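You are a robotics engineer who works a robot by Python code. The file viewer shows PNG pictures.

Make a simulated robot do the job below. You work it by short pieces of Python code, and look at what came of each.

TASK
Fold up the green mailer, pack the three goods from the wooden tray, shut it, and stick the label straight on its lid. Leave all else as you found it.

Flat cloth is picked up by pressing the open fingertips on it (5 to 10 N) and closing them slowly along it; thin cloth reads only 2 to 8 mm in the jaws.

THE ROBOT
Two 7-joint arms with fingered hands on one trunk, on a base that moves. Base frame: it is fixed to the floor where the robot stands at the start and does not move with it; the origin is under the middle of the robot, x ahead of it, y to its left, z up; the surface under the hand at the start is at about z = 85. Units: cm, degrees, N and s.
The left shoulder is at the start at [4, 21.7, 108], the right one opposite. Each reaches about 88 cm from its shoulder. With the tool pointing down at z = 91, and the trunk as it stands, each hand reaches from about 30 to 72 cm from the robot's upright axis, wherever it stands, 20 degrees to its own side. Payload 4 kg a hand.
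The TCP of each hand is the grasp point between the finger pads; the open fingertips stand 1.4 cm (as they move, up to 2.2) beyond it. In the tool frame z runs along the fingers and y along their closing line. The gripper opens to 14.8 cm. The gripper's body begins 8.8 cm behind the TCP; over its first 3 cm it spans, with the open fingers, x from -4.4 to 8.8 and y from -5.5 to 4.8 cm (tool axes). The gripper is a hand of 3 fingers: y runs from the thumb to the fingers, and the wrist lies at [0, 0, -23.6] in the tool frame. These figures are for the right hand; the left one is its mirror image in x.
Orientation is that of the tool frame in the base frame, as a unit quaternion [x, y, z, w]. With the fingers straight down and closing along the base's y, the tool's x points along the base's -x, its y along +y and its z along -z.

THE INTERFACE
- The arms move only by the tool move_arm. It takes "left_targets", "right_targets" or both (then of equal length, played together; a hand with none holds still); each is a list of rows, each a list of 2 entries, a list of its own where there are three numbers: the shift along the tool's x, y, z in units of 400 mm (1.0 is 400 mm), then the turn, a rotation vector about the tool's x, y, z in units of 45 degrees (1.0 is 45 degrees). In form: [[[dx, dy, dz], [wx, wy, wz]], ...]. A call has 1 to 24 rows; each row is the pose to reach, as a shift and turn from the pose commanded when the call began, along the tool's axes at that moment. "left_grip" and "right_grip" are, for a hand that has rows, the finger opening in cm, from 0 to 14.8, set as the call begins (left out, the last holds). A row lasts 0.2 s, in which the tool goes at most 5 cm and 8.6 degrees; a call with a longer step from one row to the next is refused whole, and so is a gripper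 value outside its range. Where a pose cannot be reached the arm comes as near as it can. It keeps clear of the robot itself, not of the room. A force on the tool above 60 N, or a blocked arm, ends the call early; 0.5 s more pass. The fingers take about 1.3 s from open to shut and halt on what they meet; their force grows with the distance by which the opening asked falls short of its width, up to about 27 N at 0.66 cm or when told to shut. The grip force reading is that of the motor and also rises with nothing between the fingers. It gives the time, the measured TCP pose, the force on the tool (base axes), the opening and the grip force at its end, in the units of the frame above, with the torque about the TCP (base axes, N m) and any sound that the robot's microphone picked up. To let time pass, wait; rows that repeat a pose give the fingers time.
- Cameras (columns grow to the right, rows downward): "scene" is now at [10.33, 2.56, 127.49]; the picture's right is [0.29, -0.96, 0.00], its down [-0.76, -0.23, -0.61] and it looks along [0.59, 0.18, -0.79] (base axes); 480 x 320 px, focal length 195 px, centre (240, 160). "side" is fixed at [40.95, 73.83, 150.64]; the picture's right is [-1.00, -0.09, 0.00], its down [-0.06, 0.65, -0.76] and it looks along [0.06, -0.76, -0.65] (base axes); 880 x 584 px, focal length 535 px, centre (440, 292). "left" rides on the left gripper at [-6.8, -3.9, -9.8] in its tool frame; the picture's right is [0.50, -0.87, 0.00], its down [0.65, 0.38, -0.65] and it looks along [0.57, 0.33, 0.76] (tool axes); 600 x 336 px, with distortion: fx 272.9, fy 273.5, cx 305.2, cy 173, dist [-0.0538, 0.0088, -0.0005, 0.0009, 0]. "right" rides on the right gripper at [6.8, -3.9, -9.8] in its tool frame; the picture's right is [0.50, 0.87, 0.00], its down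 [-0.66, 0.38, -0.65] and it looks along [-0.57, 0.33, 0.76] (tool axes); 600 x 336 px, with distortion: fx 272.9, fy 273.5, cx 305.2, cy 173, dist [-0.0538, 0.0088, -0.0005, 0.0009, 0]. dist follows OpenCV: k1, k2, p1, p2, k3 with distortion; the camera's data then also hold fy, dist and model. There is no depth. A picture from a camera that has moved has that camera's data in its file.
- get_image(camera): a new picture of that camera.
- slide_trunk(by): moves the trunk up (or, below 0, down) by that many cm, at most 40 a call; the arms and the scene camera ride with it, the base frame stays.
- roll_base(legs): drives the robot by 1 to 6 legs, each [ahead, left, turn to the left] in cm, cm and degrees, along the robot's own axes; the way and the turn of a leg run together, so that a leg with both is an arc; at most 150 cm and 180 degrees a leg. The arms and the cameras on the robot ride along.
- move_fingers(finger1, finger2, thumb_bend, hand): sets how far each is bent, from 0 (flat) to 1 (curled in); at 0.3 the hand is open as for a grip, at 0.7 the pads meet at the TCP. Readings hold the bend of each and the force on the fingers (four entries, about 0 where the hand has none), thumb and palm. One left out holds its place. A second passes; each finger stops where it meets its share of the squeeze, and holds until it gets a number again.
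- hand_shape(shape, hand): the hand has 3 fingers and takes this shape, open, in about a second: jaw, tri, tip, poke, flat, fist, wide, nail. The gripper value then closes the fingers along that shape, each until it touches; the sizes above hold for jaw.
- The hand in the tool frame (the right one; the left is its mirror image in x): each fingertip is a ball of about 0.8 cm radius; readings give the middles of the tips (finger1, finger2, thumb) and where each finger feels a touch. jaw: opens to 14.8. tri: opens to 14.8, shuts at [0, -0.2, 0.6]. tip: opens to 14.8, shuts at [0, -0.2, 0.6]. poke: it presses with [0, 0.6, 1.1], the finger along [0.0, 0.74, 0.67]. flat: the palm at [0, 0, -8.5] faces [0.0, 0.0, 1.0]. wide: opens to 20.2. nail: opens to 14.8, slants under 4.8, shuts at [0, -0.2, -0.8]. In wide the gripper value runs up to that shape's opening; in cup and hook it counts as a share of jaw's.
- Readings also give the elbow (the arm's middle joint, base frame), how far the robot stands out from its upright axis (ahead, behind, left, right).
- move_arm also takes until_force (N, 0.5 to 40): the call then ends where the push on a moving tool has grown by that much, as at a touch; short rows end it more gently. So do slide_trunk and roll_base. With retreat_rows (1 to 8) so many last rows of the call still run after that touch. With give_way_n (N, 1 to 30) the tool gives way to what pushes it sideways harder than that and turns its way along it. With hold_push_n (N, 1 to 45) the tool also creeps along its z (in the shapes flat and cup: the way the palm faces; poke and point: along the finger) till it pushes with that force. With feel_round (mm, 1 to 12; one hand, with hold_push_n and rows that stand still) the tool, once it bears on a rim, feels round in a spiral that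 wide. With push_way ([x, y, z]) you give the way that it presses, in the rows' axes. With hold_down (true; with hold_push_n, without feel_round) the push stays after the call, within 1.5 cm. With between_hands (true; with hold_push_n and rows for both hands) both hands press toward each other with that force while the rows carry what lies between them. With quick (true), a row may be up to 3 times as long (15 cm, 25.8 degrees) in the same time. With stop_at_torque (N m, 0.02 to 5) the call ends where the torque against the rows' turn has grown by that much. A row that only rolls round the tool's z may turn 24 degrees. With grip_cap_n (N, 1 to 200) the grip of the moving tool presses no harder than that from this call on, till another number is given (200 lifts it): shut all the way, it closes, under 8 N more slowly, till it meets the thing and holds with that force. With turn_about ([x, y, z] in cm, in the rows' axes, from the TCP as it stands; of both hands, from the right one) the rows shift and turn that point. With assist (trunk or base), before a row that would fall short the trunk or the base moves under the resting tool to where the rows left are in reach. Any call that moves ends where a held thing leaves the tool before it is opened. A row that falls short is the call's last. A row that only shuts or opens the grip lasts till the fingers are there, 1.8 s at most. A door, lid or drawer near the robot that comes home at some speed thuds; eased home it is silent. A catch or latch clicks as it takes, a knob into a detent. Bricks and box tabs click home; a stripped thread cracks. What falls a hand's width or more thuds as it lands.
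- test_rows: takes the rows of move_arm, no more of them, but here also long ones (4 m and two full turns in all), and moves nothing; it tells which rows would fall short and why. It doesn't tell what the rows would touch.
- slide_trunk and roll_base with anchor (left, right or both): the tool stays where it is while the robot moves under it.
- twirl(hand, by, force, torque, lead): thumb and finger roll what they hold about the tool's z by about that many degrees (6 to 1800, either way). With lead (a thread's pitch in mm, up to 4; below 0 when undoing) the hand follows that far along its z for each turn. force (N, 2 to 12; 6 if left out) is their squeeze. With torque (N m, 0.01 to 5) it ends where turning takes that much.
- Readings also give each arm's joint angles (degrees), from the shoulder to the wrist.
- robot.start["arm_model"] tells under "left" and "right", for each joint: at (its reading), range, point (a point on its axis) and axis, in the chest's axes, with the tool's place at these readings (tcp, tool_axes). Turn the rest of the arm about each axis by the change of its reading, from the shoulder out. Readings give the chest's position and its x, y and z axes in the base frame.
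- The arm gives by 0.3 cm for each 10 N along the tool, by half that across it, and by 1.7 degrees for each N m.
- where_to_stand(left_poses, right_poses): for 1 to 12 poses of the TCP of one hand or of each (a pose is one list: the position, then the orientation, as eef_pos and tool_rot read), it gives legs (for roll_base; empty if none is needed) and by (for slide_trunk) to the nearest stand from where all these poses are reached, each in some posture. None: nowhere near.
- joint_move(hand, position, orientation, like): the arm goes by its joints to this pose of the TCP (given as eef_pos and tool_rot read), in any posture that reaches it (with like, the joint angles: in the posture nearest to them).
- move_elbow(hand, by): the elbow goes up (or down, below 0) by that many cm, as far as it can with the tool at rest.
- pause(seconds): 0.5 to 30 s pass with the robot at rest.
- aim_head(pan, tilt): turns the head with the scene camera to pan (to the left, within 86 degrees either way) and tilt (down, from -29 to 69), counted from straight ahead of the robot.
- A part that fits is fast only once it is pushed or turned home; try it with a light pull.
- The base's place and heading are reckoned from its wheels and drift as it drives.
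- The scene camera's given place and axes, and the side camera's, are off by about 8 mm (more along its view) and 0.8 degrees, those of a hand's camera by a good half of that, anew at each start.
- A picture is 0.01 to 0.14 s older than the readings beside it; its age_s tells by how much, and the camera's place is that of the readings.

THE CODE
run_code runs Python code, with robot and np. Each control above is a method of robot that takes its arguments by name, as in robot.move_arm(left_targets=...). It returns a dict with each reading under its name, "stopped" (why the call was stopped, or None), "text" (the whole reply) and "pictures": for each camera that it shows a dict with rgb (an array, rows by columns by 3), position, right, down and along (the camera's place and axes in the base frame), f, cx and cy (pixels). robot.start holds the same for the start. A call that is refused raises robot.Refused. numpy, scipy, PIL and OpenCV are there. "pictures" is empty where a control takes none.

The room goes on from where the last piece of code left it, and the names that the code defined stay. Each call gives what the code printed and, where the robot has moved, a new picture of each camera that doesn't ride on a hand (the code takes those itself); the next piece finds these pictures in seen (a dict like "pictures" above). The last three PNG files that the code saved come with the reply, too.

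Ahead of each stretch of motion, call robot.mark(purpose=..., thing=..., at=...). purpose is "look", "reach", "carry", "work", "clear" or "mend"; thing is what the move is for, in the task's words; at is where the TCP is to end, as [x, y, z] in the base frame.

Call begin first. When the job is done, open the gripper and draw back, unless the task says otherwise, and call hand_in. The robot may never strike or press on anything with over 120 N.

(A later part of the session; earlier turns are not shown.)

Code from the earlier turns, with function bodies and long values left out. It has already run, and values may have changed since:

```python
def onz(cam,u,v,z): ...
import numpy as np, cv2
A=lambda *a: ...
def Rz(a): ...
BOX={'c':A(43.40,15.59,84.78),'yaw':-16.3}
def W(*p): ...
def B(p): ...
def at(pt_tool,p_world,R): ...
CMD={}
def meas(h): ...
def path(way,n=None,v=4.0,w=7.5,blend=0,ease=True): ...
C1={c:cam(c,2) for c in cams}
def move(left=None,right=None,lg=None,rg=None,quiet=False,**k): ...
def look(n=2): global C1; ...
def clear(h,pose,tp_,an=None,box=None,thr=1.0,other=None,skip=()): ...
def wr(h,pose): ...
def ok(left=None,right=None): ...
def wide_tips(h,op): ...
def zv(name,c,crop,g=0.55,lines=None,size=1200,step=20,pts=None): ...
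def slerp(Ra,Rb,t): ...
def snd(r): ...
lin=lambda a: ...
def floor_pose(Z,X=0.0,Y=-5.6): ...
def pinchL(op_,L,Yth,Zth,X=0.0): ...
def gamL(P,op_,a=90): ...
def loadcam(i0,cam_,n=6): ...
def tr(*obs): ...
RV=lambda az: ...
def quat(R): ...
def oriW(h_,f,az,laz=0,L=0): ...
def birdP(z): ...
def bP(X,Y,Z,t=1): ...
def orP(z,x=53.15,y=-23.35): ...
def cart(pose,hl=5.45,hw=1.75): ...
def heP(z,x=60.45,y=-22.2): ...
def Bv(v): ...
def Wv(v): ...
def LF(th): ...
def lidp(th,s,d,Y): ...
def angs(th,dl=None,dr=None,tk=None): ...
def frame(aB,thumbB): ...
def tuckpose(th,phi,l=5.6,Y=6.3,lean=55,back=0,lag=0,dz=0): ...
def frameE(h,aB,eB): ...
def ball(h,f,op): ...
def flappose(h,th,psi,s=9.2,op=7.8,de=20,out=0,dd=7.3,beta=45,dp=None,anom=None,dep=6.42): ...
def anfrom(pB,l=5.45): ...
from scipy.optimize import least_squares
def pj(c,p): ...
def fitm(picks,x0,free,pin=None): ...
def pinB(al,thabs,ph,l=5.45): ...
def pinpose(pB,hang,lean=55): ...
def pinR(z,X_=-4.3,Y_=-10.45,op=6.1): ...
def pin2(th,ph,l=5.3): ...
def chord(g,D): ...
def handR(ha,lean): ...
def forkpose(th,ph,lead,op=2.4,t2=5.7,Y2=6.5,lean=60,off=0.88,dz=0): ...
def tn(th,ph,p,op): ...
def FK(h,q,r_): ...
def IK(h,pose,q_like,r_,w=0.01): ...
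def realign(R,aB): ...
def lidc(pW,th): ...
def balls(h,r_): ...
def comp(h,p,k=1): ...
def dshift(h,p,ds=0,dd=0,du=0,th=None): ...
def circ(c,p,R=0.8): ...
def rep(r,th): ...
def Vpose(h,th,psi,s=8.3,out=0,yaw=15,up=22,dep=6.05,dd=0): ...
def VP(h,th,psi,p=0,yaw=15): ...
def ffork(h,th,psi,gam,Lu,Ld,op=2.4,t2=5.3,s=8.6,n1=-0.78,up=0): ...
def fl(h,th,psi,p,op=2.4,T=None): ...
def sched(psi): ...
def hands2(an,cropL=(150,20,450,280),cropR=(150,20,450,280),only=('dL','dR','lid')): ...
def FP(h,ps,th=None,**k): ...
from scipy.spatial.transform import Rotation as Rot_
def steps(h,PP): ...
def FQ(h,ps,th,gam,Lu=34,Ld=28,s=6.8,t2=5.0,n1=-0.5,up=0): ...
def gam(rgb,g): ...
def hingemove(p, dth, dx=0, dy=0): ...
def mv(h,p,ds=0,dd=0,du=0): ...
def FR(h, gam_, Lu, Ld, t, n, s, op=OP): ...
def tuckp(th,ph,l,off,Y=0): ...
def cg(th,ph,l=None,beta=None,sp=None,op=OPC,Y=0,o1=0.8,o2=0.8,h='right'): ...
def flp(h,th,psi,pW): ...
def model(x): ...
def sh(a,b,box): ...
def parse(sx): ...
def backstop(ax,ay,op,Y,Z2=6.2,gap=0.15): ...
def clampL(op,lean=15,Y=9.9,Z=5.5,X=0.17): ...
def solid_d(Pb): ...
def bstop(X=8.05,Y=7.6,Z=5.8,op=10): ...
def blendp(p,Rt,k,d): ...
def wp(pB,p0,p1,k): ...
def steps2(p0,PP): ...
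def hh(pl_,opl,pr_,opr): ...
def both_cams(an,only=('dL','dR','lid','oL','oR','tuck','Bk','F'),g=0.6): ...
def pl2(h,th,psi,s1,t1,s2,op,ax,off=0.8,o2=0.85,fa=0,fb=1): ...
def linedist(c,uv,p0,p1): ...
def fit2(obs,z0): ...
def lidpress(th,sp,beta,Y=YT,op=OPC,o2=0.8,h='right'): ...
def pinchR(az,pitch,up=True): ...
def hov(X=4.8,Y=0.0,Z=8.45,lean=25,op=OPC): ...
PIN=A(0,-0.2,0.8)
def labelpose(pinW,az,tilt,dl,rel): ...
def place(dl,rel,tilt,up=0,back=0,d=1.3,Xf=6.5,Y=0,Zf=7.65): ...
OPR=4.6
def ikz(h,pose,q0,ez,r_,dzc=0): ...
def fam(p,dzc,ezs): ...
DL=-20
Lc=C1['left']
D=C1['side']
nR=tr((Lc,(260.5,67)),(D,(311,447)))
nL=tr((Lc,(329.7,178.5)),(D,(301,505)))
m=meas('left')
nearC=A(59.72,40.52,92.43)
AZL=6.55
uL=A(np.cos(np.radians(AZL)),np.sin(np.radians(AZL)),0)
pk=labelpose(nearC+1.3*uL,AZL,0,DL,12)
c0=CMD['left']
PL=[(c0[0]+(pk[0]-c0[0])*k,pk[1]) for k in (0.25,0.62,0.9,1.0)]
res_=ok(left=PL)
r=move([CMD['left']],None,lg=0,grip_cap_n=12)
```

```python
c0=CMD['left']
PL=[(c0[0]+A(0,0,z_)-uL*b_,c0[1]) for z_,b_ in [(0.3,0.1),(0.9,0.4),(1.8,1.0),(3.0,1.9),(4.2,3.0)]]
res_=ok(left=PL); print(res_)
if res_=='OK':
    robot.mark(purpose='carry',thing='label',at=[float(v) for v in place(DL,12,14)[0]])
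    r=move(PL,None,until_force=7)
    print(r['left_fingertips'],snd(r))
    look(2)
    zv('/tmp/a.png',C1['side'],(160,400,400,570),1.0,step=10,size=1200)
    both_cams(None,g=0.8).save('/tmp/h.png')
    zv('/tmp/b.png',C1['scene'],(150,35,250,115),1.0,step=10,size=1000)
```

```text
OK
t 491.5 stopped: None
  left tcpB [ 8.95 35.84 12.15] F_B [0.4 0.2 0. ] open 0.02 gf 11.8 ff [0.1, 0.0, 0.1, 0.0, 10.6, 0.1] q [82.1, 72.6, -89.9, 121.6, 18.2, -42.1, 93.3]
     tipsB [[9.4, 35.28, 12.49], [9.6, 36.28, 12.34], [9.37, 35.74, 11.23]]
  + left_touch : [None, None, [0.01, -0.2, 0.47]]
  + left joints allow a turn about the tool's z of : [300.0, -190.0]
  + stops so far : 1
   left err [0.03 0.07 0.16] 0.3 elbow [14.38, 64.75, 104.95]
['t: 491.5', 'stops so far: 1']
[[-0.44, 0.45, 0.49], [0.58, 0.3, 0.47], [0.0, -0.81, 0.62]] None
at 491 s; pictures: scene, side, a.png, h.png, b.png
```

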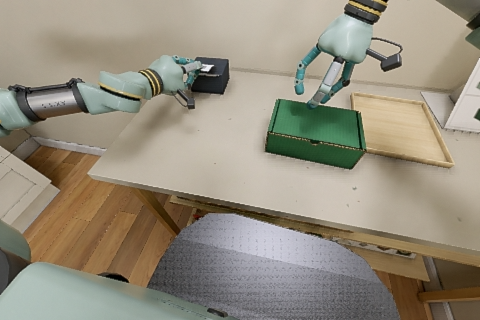

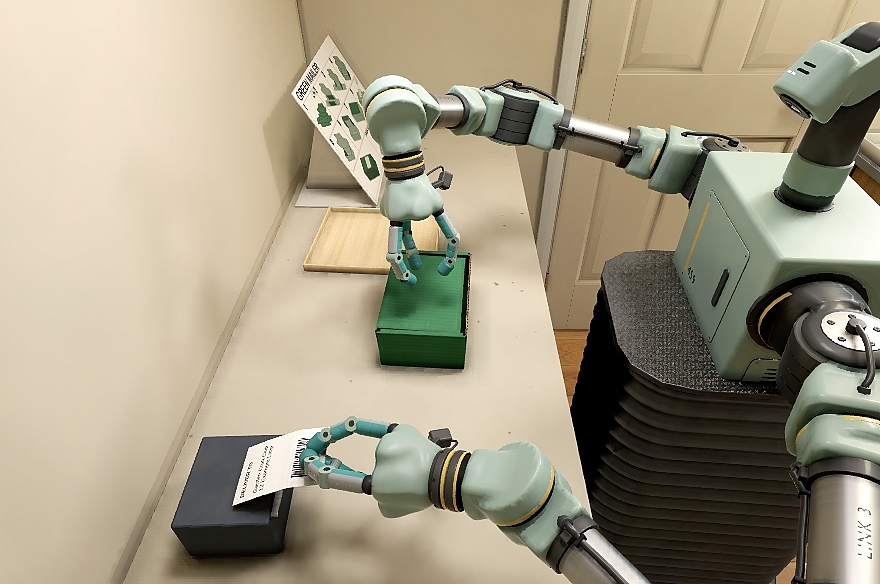

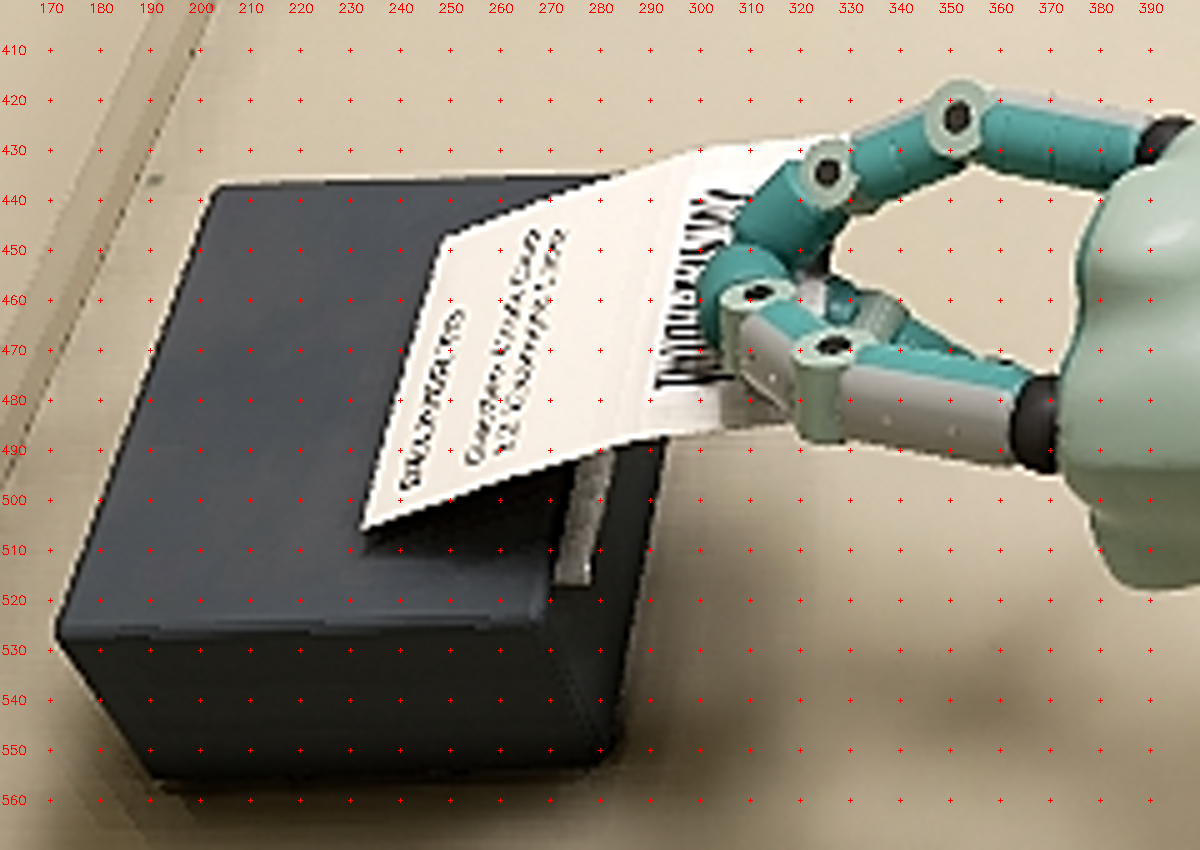

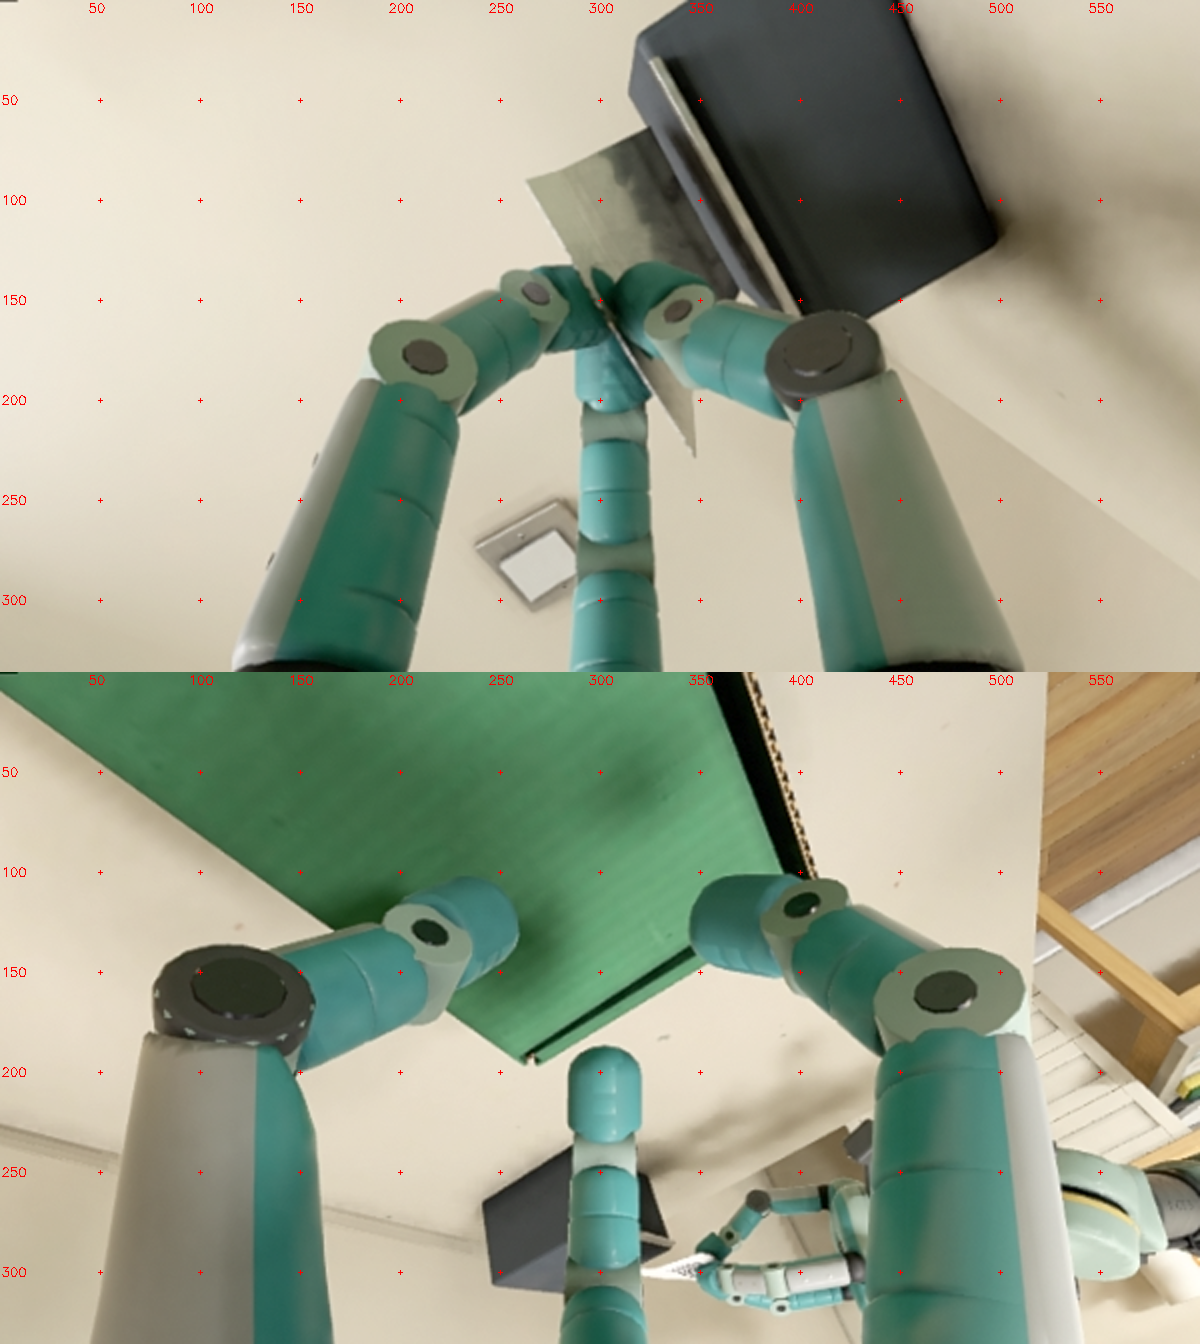

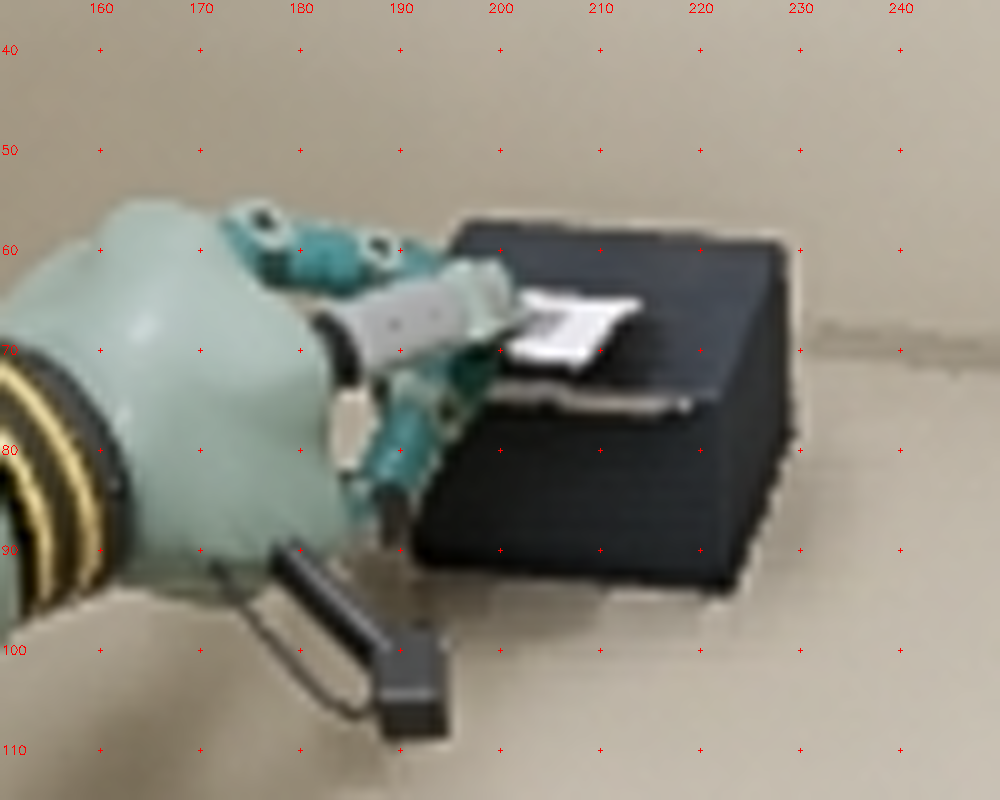

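```python
D=C1['side']; Lc=C1['left']; S=C1['scene']
LW=7.72; LL=11.52
def labm(z):
    cx,cy,cz,az,t1,t2,ro,L1=z
    R1=Rz(az)@Rot_.from_rotvec([0,np.radians(t1),0]).as_matrix()@Rot_.from_rotvec([np.radians(ro),0,0]).as_matrix()
    R2=R1@Rot_.from_rotvec([0,np.radians(t2),0]).as_matrix(); n=A(cx,cy,cz); h=n+R1[:,0]*L1; f=h+R2[:,0]*(LL-L1); w=R1[:,1]*LW/2
    return dict(nL=n+w,nR=n-w,hL=h+w,hR=h-w,fL=f+w,fR=f-w,n=n,h=h,f=f,R1=R1,R2=R2)
def fitlab(obs,z0,fix={}):
    free=[i for i in range(8) if i not in fix]
    def full(y):
        z=np.array(z0,float); z[free]=y
        for i,v in fix.items(): z[i]=v
        return z
    def f(y):
        M=labm(full(y)); o=[]
        for c,n,uv in obs: o+=list((pj(c,M[n])-np.array(uv))*np.linalg.norm(M[n]-A(*c['position']))/c['f'])
        return np.array(o)
    s=least_squares(f,np.array(z0,float)[free]); z=full(s.x); print('lab',z.round(2),'res',s.fun.round(2).tolist()); return z
zl=fitlab([(D,'fR',(248.5,447)),(D,'fL',(232,506.5)),(D,'hR',(300,429)),(D,'hL',(287,487.5)),(D,'nR',(330,426.5)),(Lc,'nR',(262.5,89)),(Lc,'nL',(347.5,228.5)),(S,'fR',(214,65.3)),(S,'nR',(208,72))],[56.7,40.2,96.7,6.5,0,28,0,4])
M=labm(zl); print({k:M[k].round(2) for k in ('n','h','f','fL','fR')})
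zv('/tmp/a.png',Lc,(240,50,400,240),0.8,step=20,size=1000,pts=None)
print([ (k,np.round(pj(Lc,M[k]),1)) for k in ('hR','hL','fL','fR')])
```

```text
lab [56.38 40.24 96.88  9.57  0.43 25.29  3.01  4.04] res [-0.24, 0.33, 0.08, 0.09, -0.28, -0.06, 0.21, -0.23, 0.22, -0.07, 0.19, 0.07, 0.14, 0.54, 0.7, -0.08, 0.0, -0.0]
{'n': array([56.38, 40.24, 96.88]), 'h': array([60.36, 40.91, 96.85]), 'f': array([66.98, 42.19, 93.61]), 'fL': array([66.34, 45.99, 93.81]), 'fR': array([67.62, 38.39, 93.41])}
[('hR', array([278.9,  93.2])), ('hL', array([342. , 207.2])), ('fL', array([368.1, 159.8])), ('fR', array([324.9,  74.9]))]
at 491 s; pictures: a.png
```

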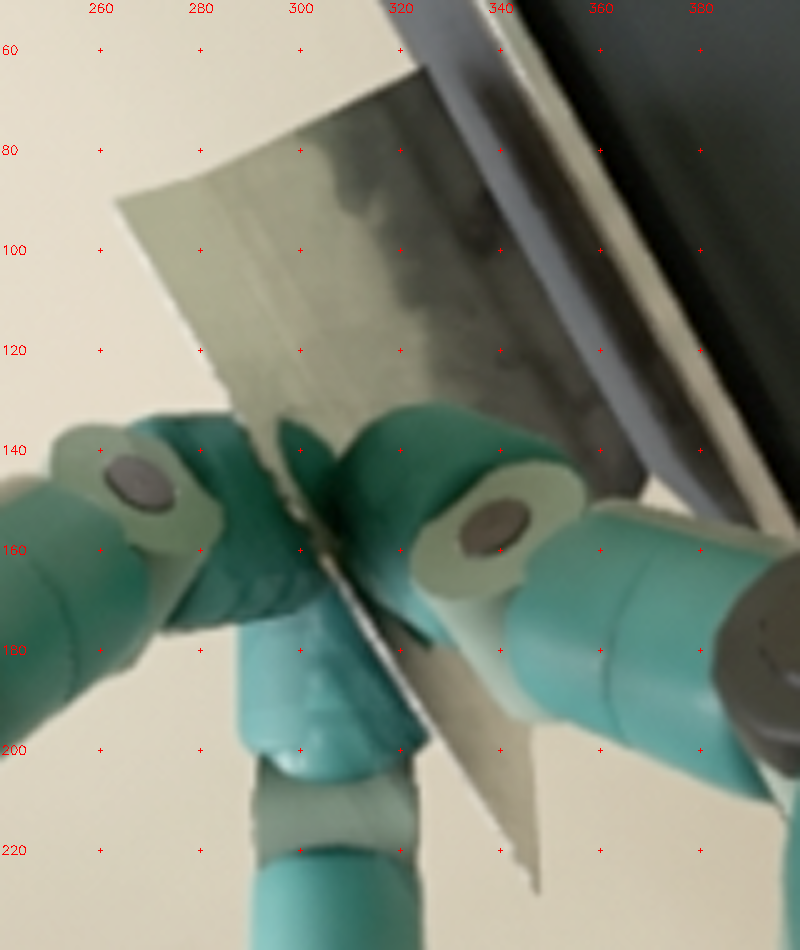

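```python
zl=fitlab([(D,'fR',(248.5,447)),(D,'fL',(232,506.5)),(D,'hR',(300,429)),(D,'hL',(287,487.5)),(D,'nR',(330,426.5)),(Lc,'nR',(263,90)),(Lc,'nL',(347.5,229)),(Lc,'hR',(281,84.5)),(Lc,'fR',(325,63.5)),(Lc,'fL',(369,146))],[56.7,40.2,96.7,6.5,0,28,0,4])
M=labm(zl); print({k:M[k].round(2) for k in ('n','h','f','fL','fR')}, meas('left')[0]+meas('left')[1]@PIN)
```

```text
lab [56.76 40.24 96.88  6.66  8.25 17.7   1.3   3.8 ] res [-0.05, -0.0, -0.1, -0.2, -0.05, -0.04, 0.04, -0.09, 0.03, -0.18, 0.07, 0.05, 0.14, 0.13, 0.08, 0.03, 0.08, -0.05, 0.16, 0.07]
{'n': array([56.76, 40.24, 96.88]), 'h': array([60.49, 40.67, 96.33]), 'f': array([67.38, 41.53, 92.96]), 'fL': array([66.95, 45.36, 93.04]), 'fR': array([67.81, 37.7 , 92.87])} [58.06 40.4  96.79]
at 491 s; pictures: none, as the robot has not moved
```

```python
m=meas('left'); L1=3.8; L2=LL-L1
TAB=dict(h=m[1].T@(M['h']-m[0]),R=m[1].T@M['R1'])   # hinge middle and tab axes in the tool frame
XF=6.45; YL=0.0; ZL=7.62
def lay(al,tau,up=0,dx=0,dy=0,dyaw=0):
    Rw=Rz(BOX['yaw']+dyaw)@Rot_.from_rotvec([0,np.radians(tau),0]).as_matrix()
    a_=np.radians(al); hW=W(XF+dx,YL+dy,ZL+up)+Rz(BOX['yaw']+dyaw)@A(-L2*np.cos(a_),0,L2*np.sin(a_))
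    return at(TAB['h'],hW,Rw@TAB['R'].T)
T0=wide_tips('left',0.05); an=angs(0,88,88,84)
pH=hov(X=5.5,Y=-1.0,Z=14.5,lean=28,op=OPR); pP=hov(X=4.2,Y=0,Z=8.45,lean=28,op=OPR)
seq=[(26,8.3,1.2),(26,8.3,0),(21,15,0),(16,22,0),(11,29,0),(6.5,36,0),(3,42,0),(0.5,47,0)]
q_=r['left_joint angles']
for al,tau,up in seq:
    p=lay(al,tau,up); q_,e,mg,el=ikz('left',p,q_,105,r)
    print((al,tau,up),B(p[0]+p[1]@PIN).round(1),round(wr('left',p),1),q_.round(),round(e,2),clear('left',p,T0,an,thr=0.9),'hh',hh(p,0.05,pH,OPR),hh(p,0.05,pP,OPR))
p1=lay(26,8.3,1.2); c0=CMD['left']
WL=[c0,((c0[0]+p1[0])/2+A(1.0,0,1.5),slerp(c0[1],p1[1],0.5)),p1]
PL=path(WL,n=13,blend=8); print(steps('left',PL),ok(left=PL+[lay(*s) for s in seq[1:]]))
```

```text
(26, 8.3, 1.2) [-2.9  0.  12.7] 29.2 [  88.   15.  -98.  139.   52. -130.  145.] 0.0  hh 3.6 -0.2
(26, 8.3, 0) [-2.9  0.  11.5] 29.4 [  88.   15. -101.  138.   50. -130.  147.] 0.0 f2_mid/lid 0.6 f2_mid/tuck 0.6 f2_mid/F 0.6 hh 4.3 0.0
(21, 15, 0) [-3.1  0.  11.1] 29.5 [  87.   16.  -95.  138.   58. -127.  144.] 0.0 f2_mid/tuck 0.7 f2_mid/lid 0.7 hh 4.5 0.2
(16, 22, 0) [-3.2  0.  10.8] 30.2 [  87.   17.  -89.  137.   65. -123.  141.] 0.0 f2_mid/tuck 0.8 f2_mid/lid 0.8 f2_dist/lid 0.9 f2_dist/tuck 0.9 hh 4.7 0.3
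(11, 29, 0) [-3.3  0.  10.4] 31.4 [  86.   17.  -84.  134.   73. -120.  137.] 0.0 f2_dist/lid 0.8 f2_dist/tuck 0.8 f2_mid/tuck 0.9 f2_mid/lid 0.9 hh 4.8 0.3
(6.5, 36, 0) [-3.2  0.  10. ] 33.0 [  86.   18.  -79.  131.   80. -117.  133.] 0.0 f2_dist/lid 0.7 f2_dist/tuck 0.7 hh 4.9 0.3
(3, 42, 0) [-3.   0.   9.8] 34.7 [  86.   18.  -76.  128.   86. -114.  130.] 0.0 f2_dist/lid 0.7 f2_dist/tuck 0.7 hh 4.8 0.2
(0.5, 47, 0) [-2.9  0.   9.6] 36.3 [  86.   18.  -73.  124.   91. -113.  127.] 0.0 f2_dist/lid 0.7 f2_dist/tuck 0.8 f2_tip/lid 0.8 hh 4.6 0.1
[(1.72, 0.3), (3.12, 0.5), (3.12, 0.5), (3.12, 0.5), (3.12, 0.5), (3.12, 0.5), (3.12, 0.5), (3.12, 0.5), (3.12, 0.5), (3.12, 0.5), (3.12, 0.5), (3.12, 0.5), (1.72, 0.3)] OK
at 491 s; pictures: scene, side
```

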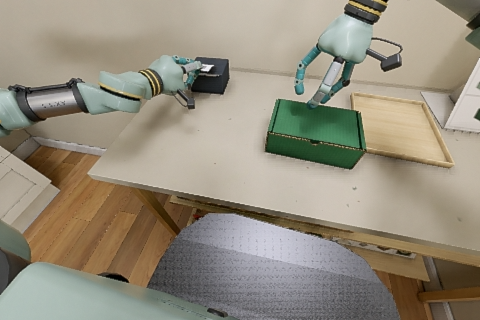

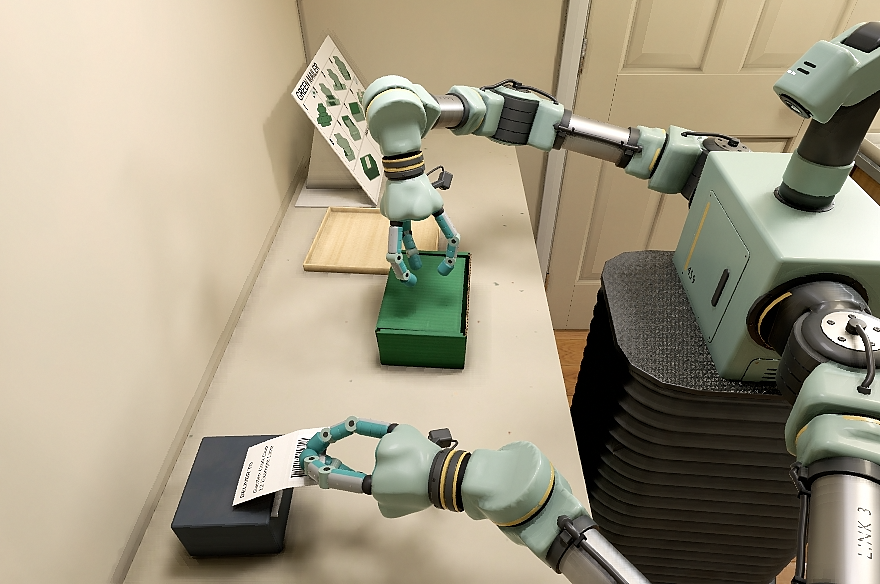

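```python
OPR=2.6
pH=hov(X=6.0,Y=-1.0,Z=14.5,lean=28,op=OPR); pP=hov(X=4.6,Y=0,Z=8.45,lean=28,op=OPR)
print(hh(lay(0.5,47),0.05,pP,OPR),hh(p1,0.05,pH,OPR),wr('right',pH))
WL=[c0,(c0[0]+A(-1.5,-5,1.6),slerp(c0[1],p1[1],0.15)),(p1[0]+A(3.0,12,1.2),slerp(c0[1],p1[1],0.7)),p1]
PL=path(WL,n=13,blend=4); cr=meas('right'); PR=path([CMD['right'],pH],n=7)
res_=ok(PL[:7],PR); print(res_,ok(left=PL),steps('right',PR))
if res_=='OK':
    robot.mark(purpose='carry',thing='label',at=[float(v) for v in lay(0.5,47)[0]])
    r=move(PL[:7],PR,rg=OPR)
    if r['stopped'] is None and r['left_elbow'][2]>101 and ok(left=PL[7:])=='OK':
        r=move(PL[7:],None)
    look(3)
    both_cams(None,g=0.8).save('/tmp/h.png')
    zv('/tmp/a.png',C1['side'],(350,230,510,390),0.8,step=10,size=1200)
    zv('/tmp/b.png',C1['scene'],(250,75,390,185),0.8,step=10,size=1150)
```

```text
1.4 4.8 61.93798483369055
OK left hand would fall short: row 9 (row 9: joint 4 at its end (1 is at the shoulder); short by 1.1 cm and 0.0 degrees; another posture of the arm reach [(0.53, 1.0), (0.97, 1.9), (0.97, 1.9), (0.97, 1.9), (0.97, 1.9), (0.97, 1.9), (0.53, 1.0)]
t 493.4 stopped: None
  left tcpB [ 1.56 16.93 14.29] F_B [0.2 0.6 0.5] open 0.02 gf 11.5 ff [0.1, 0.1, 0.0, 0.0, 10.3, 0.0] q [85.1, 48.6, -88.8, 143.5, 36.5, -93.8, 115.3]
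     tipsB [[1.97, 16.34, 14.64], [2.23, 17.33, 14.48], [1.97, 16.79, 13.37]]
  right tcpB [ 5.25  0.37 16.26] F_B [ 0.2 -0.1 -0.4] open 2.74 gf 0.0 ff [0.0, 0.0, 0.0, 0.0, 0.0, 0.0] q [101.8, 12.8, -79.3, 48.1, -107.8, 128.5, 57.2]
     tipsB [[3.12, 0.4, 16.31], [6.17, 2.35, 16.26], [6.06, -1.02, 14.74]]
  + left_touch : [None, None, [-0.04, -0.24, 0.43]]
  + left joints allow a turn about the tool's z of : [330.0, -130.0]
  + right joints allow a turn about the tool's z of : [120.0, -230.0]
  + stops so far : 1
   left err [0.13 0.07 0.23] 0.1 elbow [26.98, 56.47, 103.84]
   right err [-0.02  0.11  0.01] 0.1 elbow [35.8, -18.06, 114.3]
at 493 s; pictures: scene, side, h.png, a.png, b.png
```

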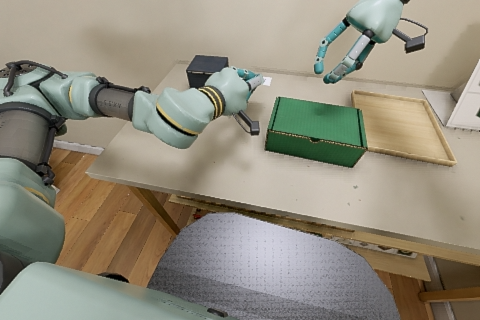

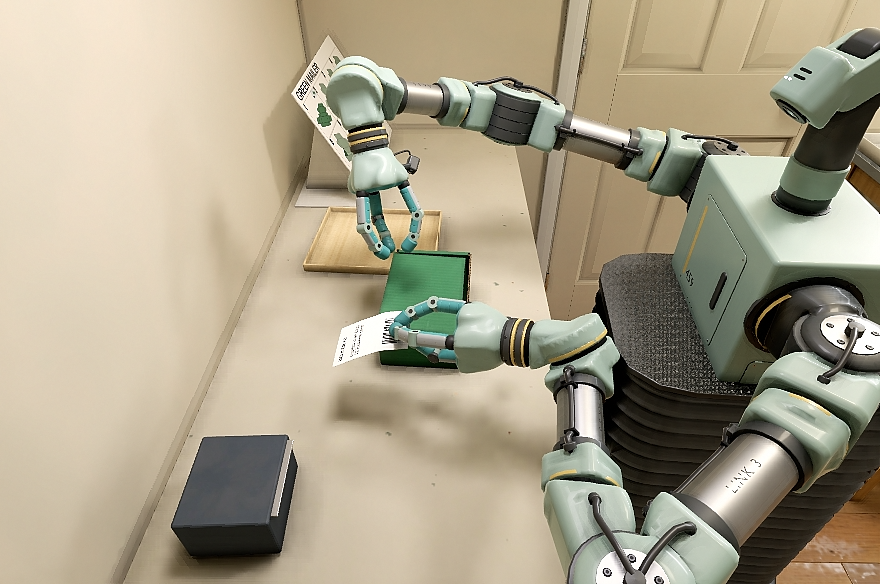

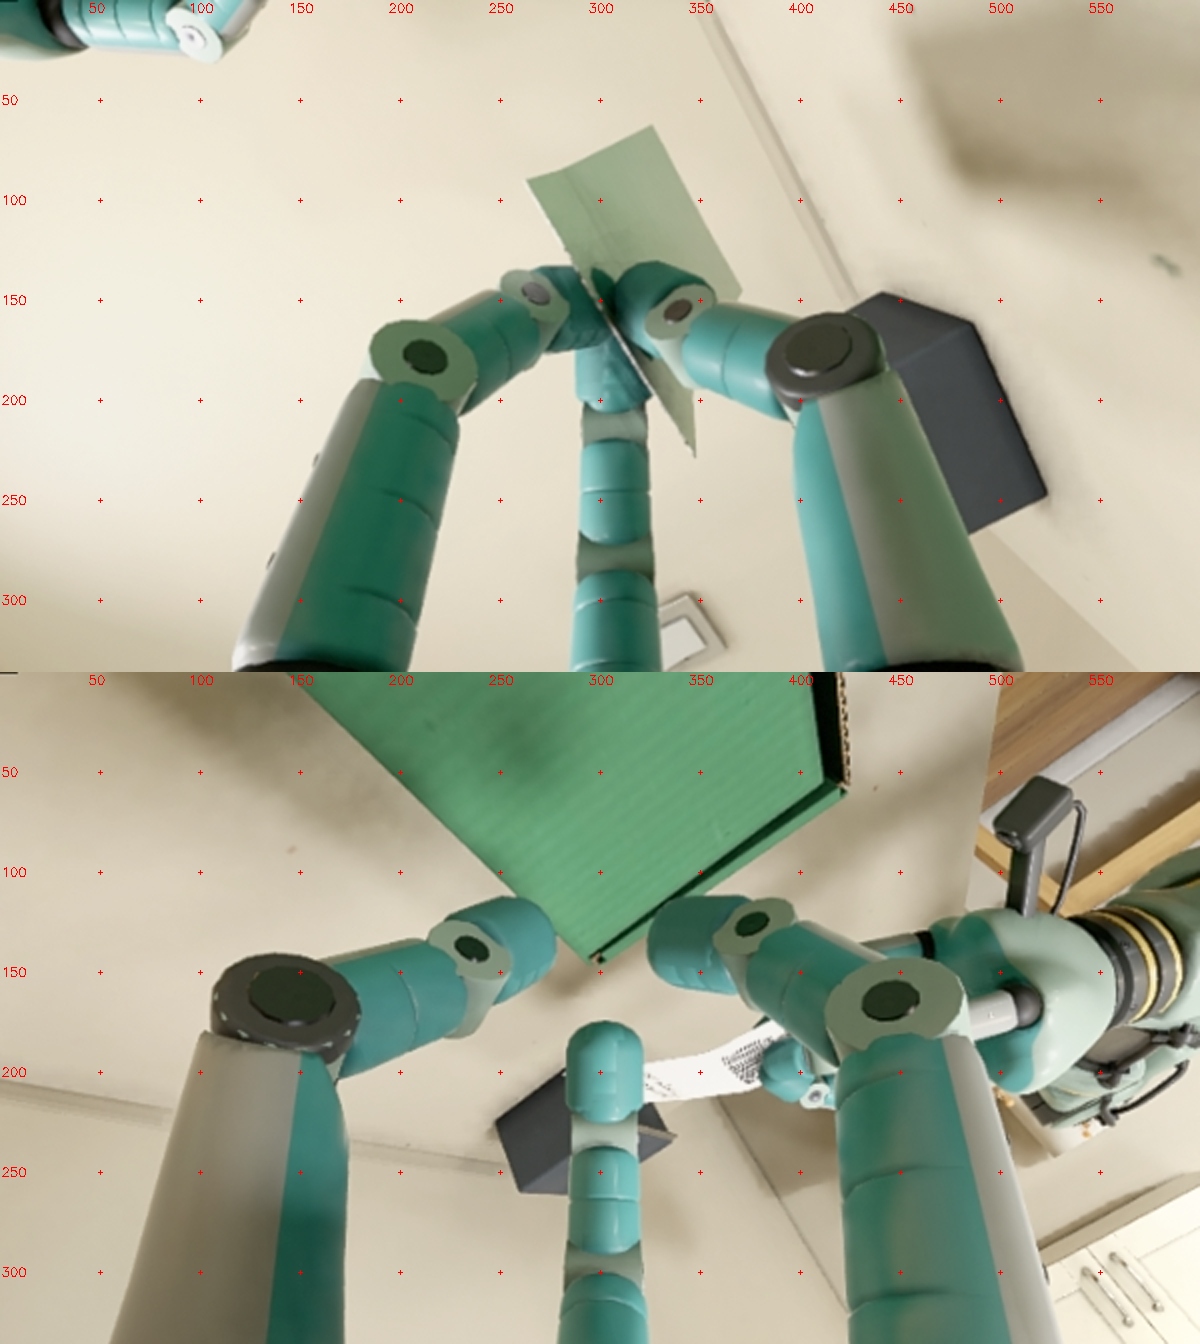

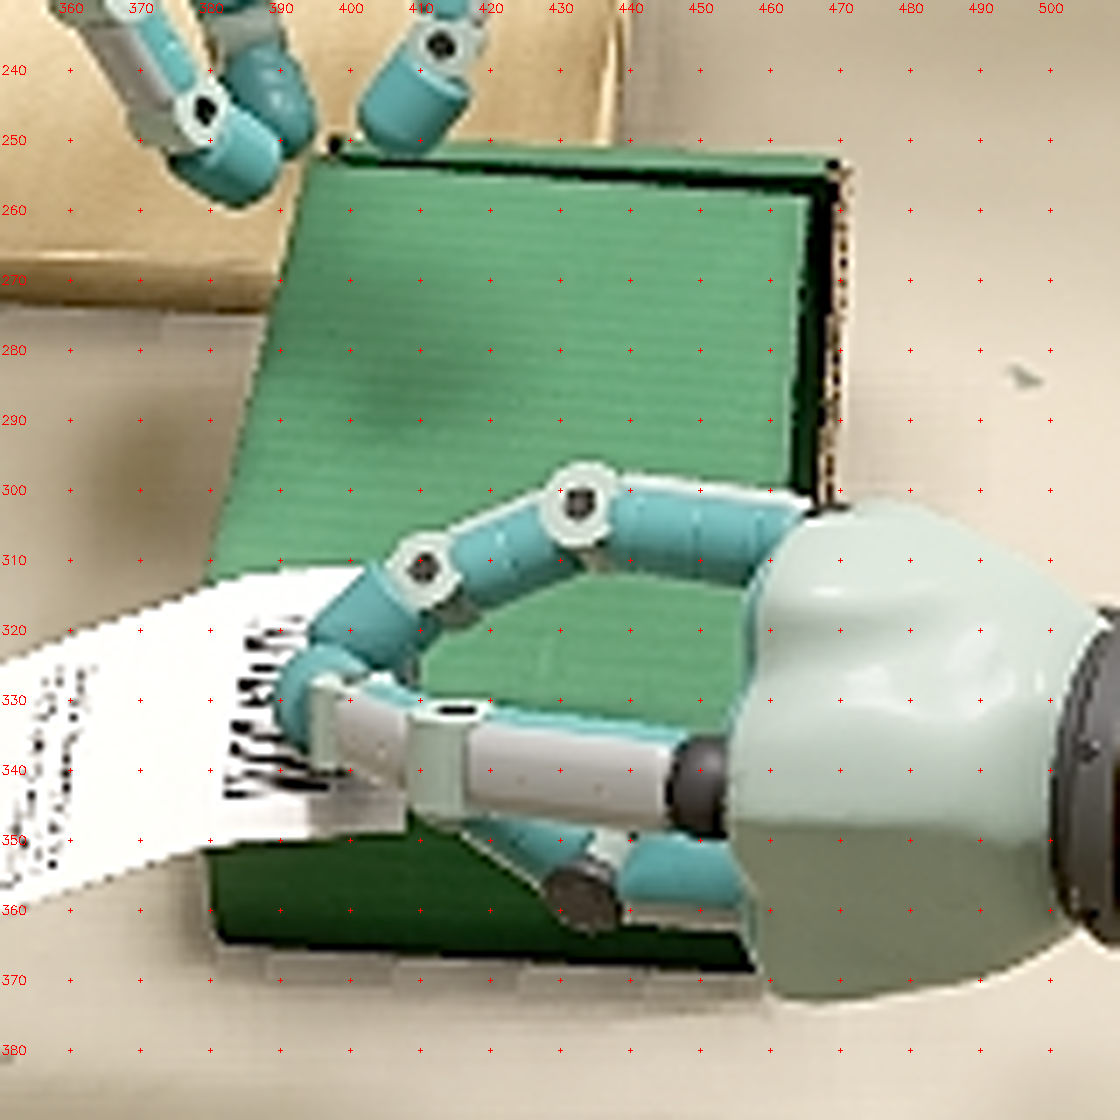

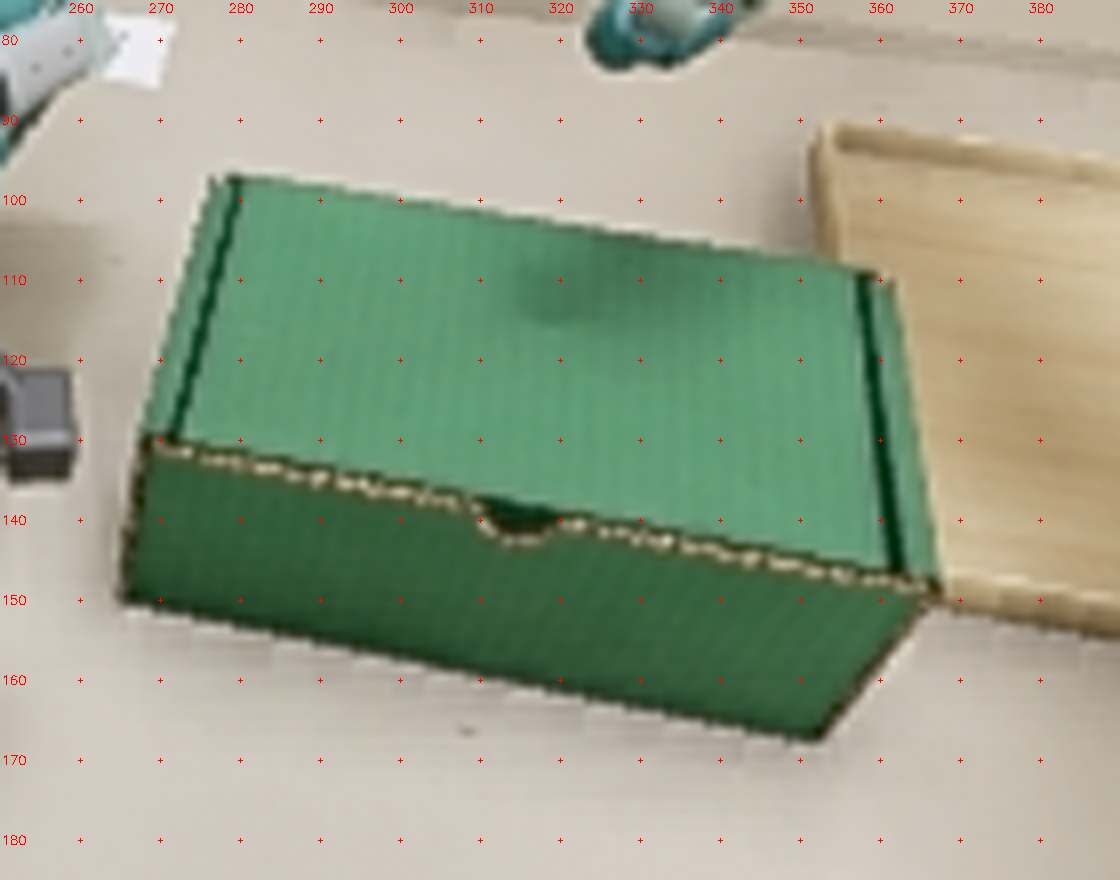

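```python
Rc=C1['right']; D=C1['side']; S=C1['scene']; Lc=C1['left']
zv('/tmp/a.png',Rc,(140,0,440,160),0.8,step=20,size=1200)
for nm,c,uv,z_ in [('rearR1',Rc,(155,0),92.55),('rearR2',Rc,(240,88.5),92.55),('rearL',Rc,(293,144),92.55),('front1',Rc,(407,0),92.4),('frontL',Rc,(411,55),92.4),('left',Rc,(340,108),92.5),
  ('s rearR',D,(394.5,253.5),92.55),('s rear',D,(379.7,311),92.55),('s frontR',D,(465.5,258),92.4),('s front',D,(462.5,297),92.4),('s right',D,(420,255.3),92.5),
  ('sc rearL',S,(280,97),92.55),('sc rearR',S,(357,108.7),92.55)]:
    print(nm,B(onz(c,*uv,z_)).round(2))
c0=CMD['left']
WL=[c0,(W(1.5,10.5,14.0),slerp(c0[1],p1[1],0.4)),(W(-0.6,4.6,13.5),slerp(c0[1],p1[1],0.8)),p1]
PL=path(WL,n=8,blend=3); print(ok(left=PL))
for p in PL: print(B(p[0]).round(1),round(wr('left',p),1),hh(p,0.05,meas('right'),OPR),clear('left',p,T0,an,thr=2))
```

```text
rearR1 [ 6.77 -5.29  7.55]
rearR2 [6.9  1.6  7.55]
rearL [7.07 9.94 7.55]
front1 [-5.88  4.2   7.4 ]
frontL [-5.67  9.41  7.4 ]
left [1.72 9.66 7.5 ]
s rearR [ 7.08 -9.54  7.55]
s rear [7.24 6.3  7.55]
s frontR [-6.01 -9.31  7.4 ]
s front [-5.95  1.67  7.4 ]
s right [ 2.35 -9.39  7.5 ]
sc rearL [ 6.99 10.11  7.55]
sc rearR [ 6.95 -9.84  7.55]
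OK
[ 1.4 15.5 14. ] 27.9 11.0 
[ 1.5 13.  14. ] 28.4 8.9 
[ 1.2 10.5 13.9] 28.8 7.0 
[ 0.6  8.  13.8] 29.0 5.1 f2_mid/sL 1.9 f2_mid/iL 1.9 f2_mid/lid 1.9 f2_mid/dL 1.9
[-0.3  5.7 13.6] 29.1 3.9 f2_mid/lid 1.7 f2_mid/tuck 2.0
[-1.5  3.5 13.4] 29.2 3.6 f2_mid/lid 1.5 f2_mid/tuck 1.5
[-2.8  1.4 13.1] 29.2 4.2 f2_mid/tuck 1.6 f2_mid/lid 1.6 f2_mid/F 1.7
[-3.6  0.3 13. ] 29.2 4.7 f2_mid/tuck 1.7 f2_mid/lid 1.7 f2_mid/F 1.8
at 493 s; pictures: scene, side, a.png
```

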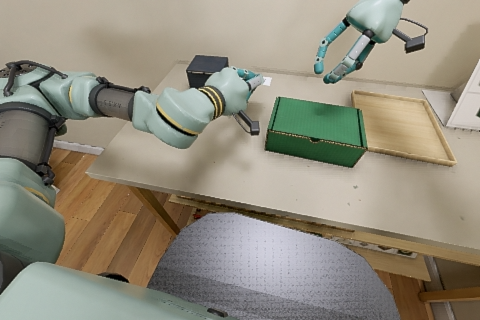

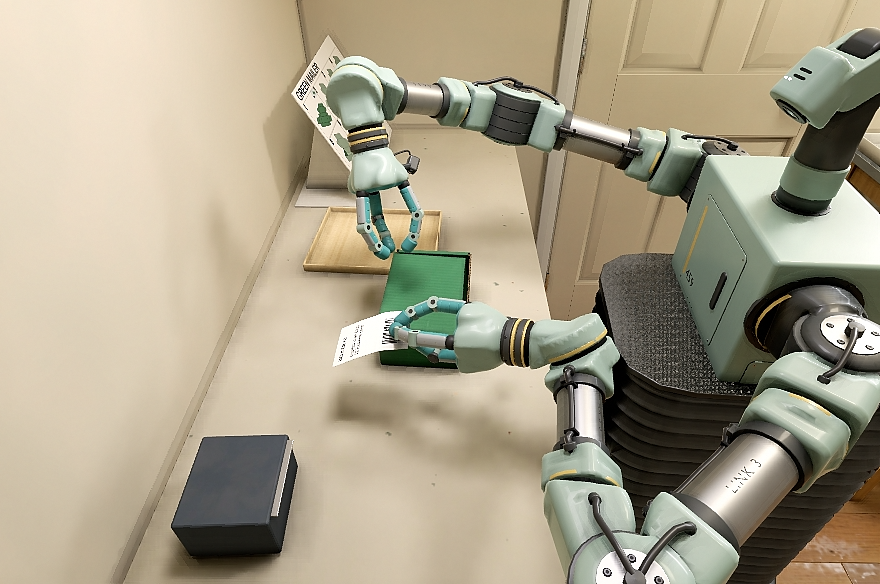

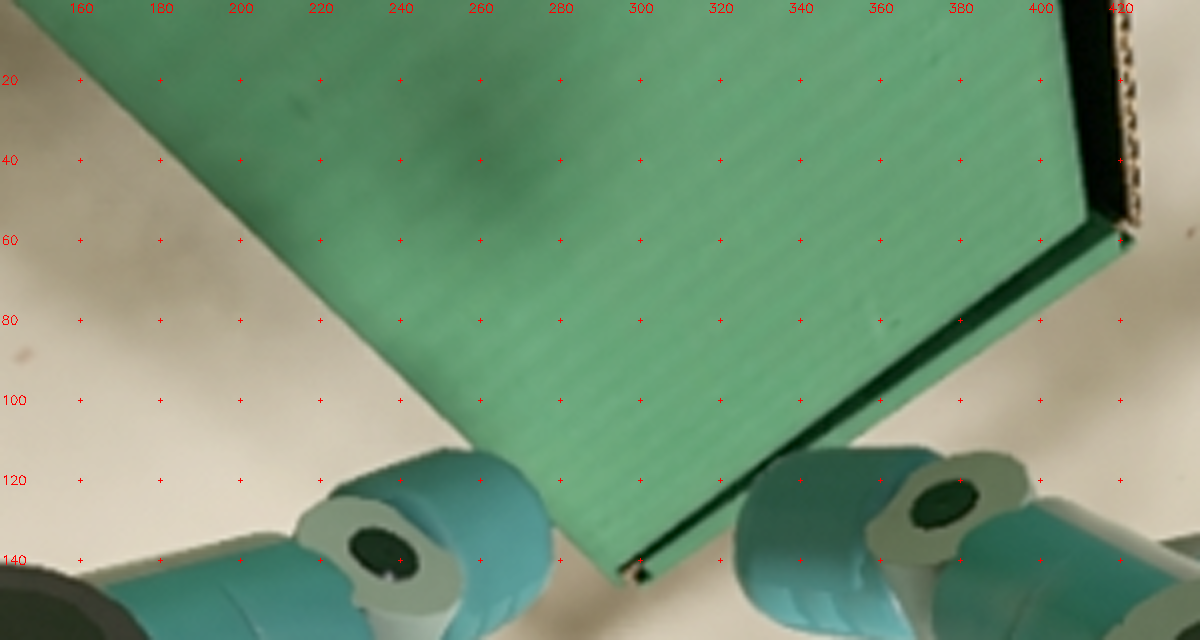

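```python
BOX['yaw']=-0.2; XF=6.3; YL=0.1
p1=lay(26.5,8.3,1.1)
WL=[c0,(W(1.5,10.5,14.0),slerp(c0[1],p1[1],0.4)),(W(-0.6,4.6,13.5),slerp(c0[1],p1[1],0.8)),p1]
PL=path(WL,n=8,blend=3); res_=ok(left=PL); print(res_)
if res_=='OK':
    r=move(PL,None)
    look(3)
    both_cams(None,g=0.8).save('/tmp/h.png')
    zv('/tmp/a.png',C1['side'],(360,240,500,370),0.9,step=10,size=1200)
    zv('/tmp/b.png',C1['scene'],(250,75,390,185),0.9,step=10,size=1150)
```

```text
OK
t 496.4 stopped: None
  left tcpB [-3.87  0.57 12.98] F_B [-0.3 -0.7 -0.3] open 0.02 gf 11.6 ff [0.0, 0.0, 0.0, 0.1, 10.0, 0.1] q [77.5, 15.4, -85.2, 140.5, 52.0, -133.3, 133.0]
     tipsB [[-3.48, -0.03, 13.33], [-3.18, 0.95, 13.16], [-3.47, 0.41, 12.06]]
  + left_touch : [None, None, [0.02, -0.24, 0.53]]
  + left joints allow a turn about the tool's z of : [200.0, -110.0]
  + stops so far : 1
   left err [-0.12  0.2   0.  ] 0.3 elbow [35.67, 37.66, 98.57]
at 496 s; pictures: scene, side, h.png, a.png, b.png
```

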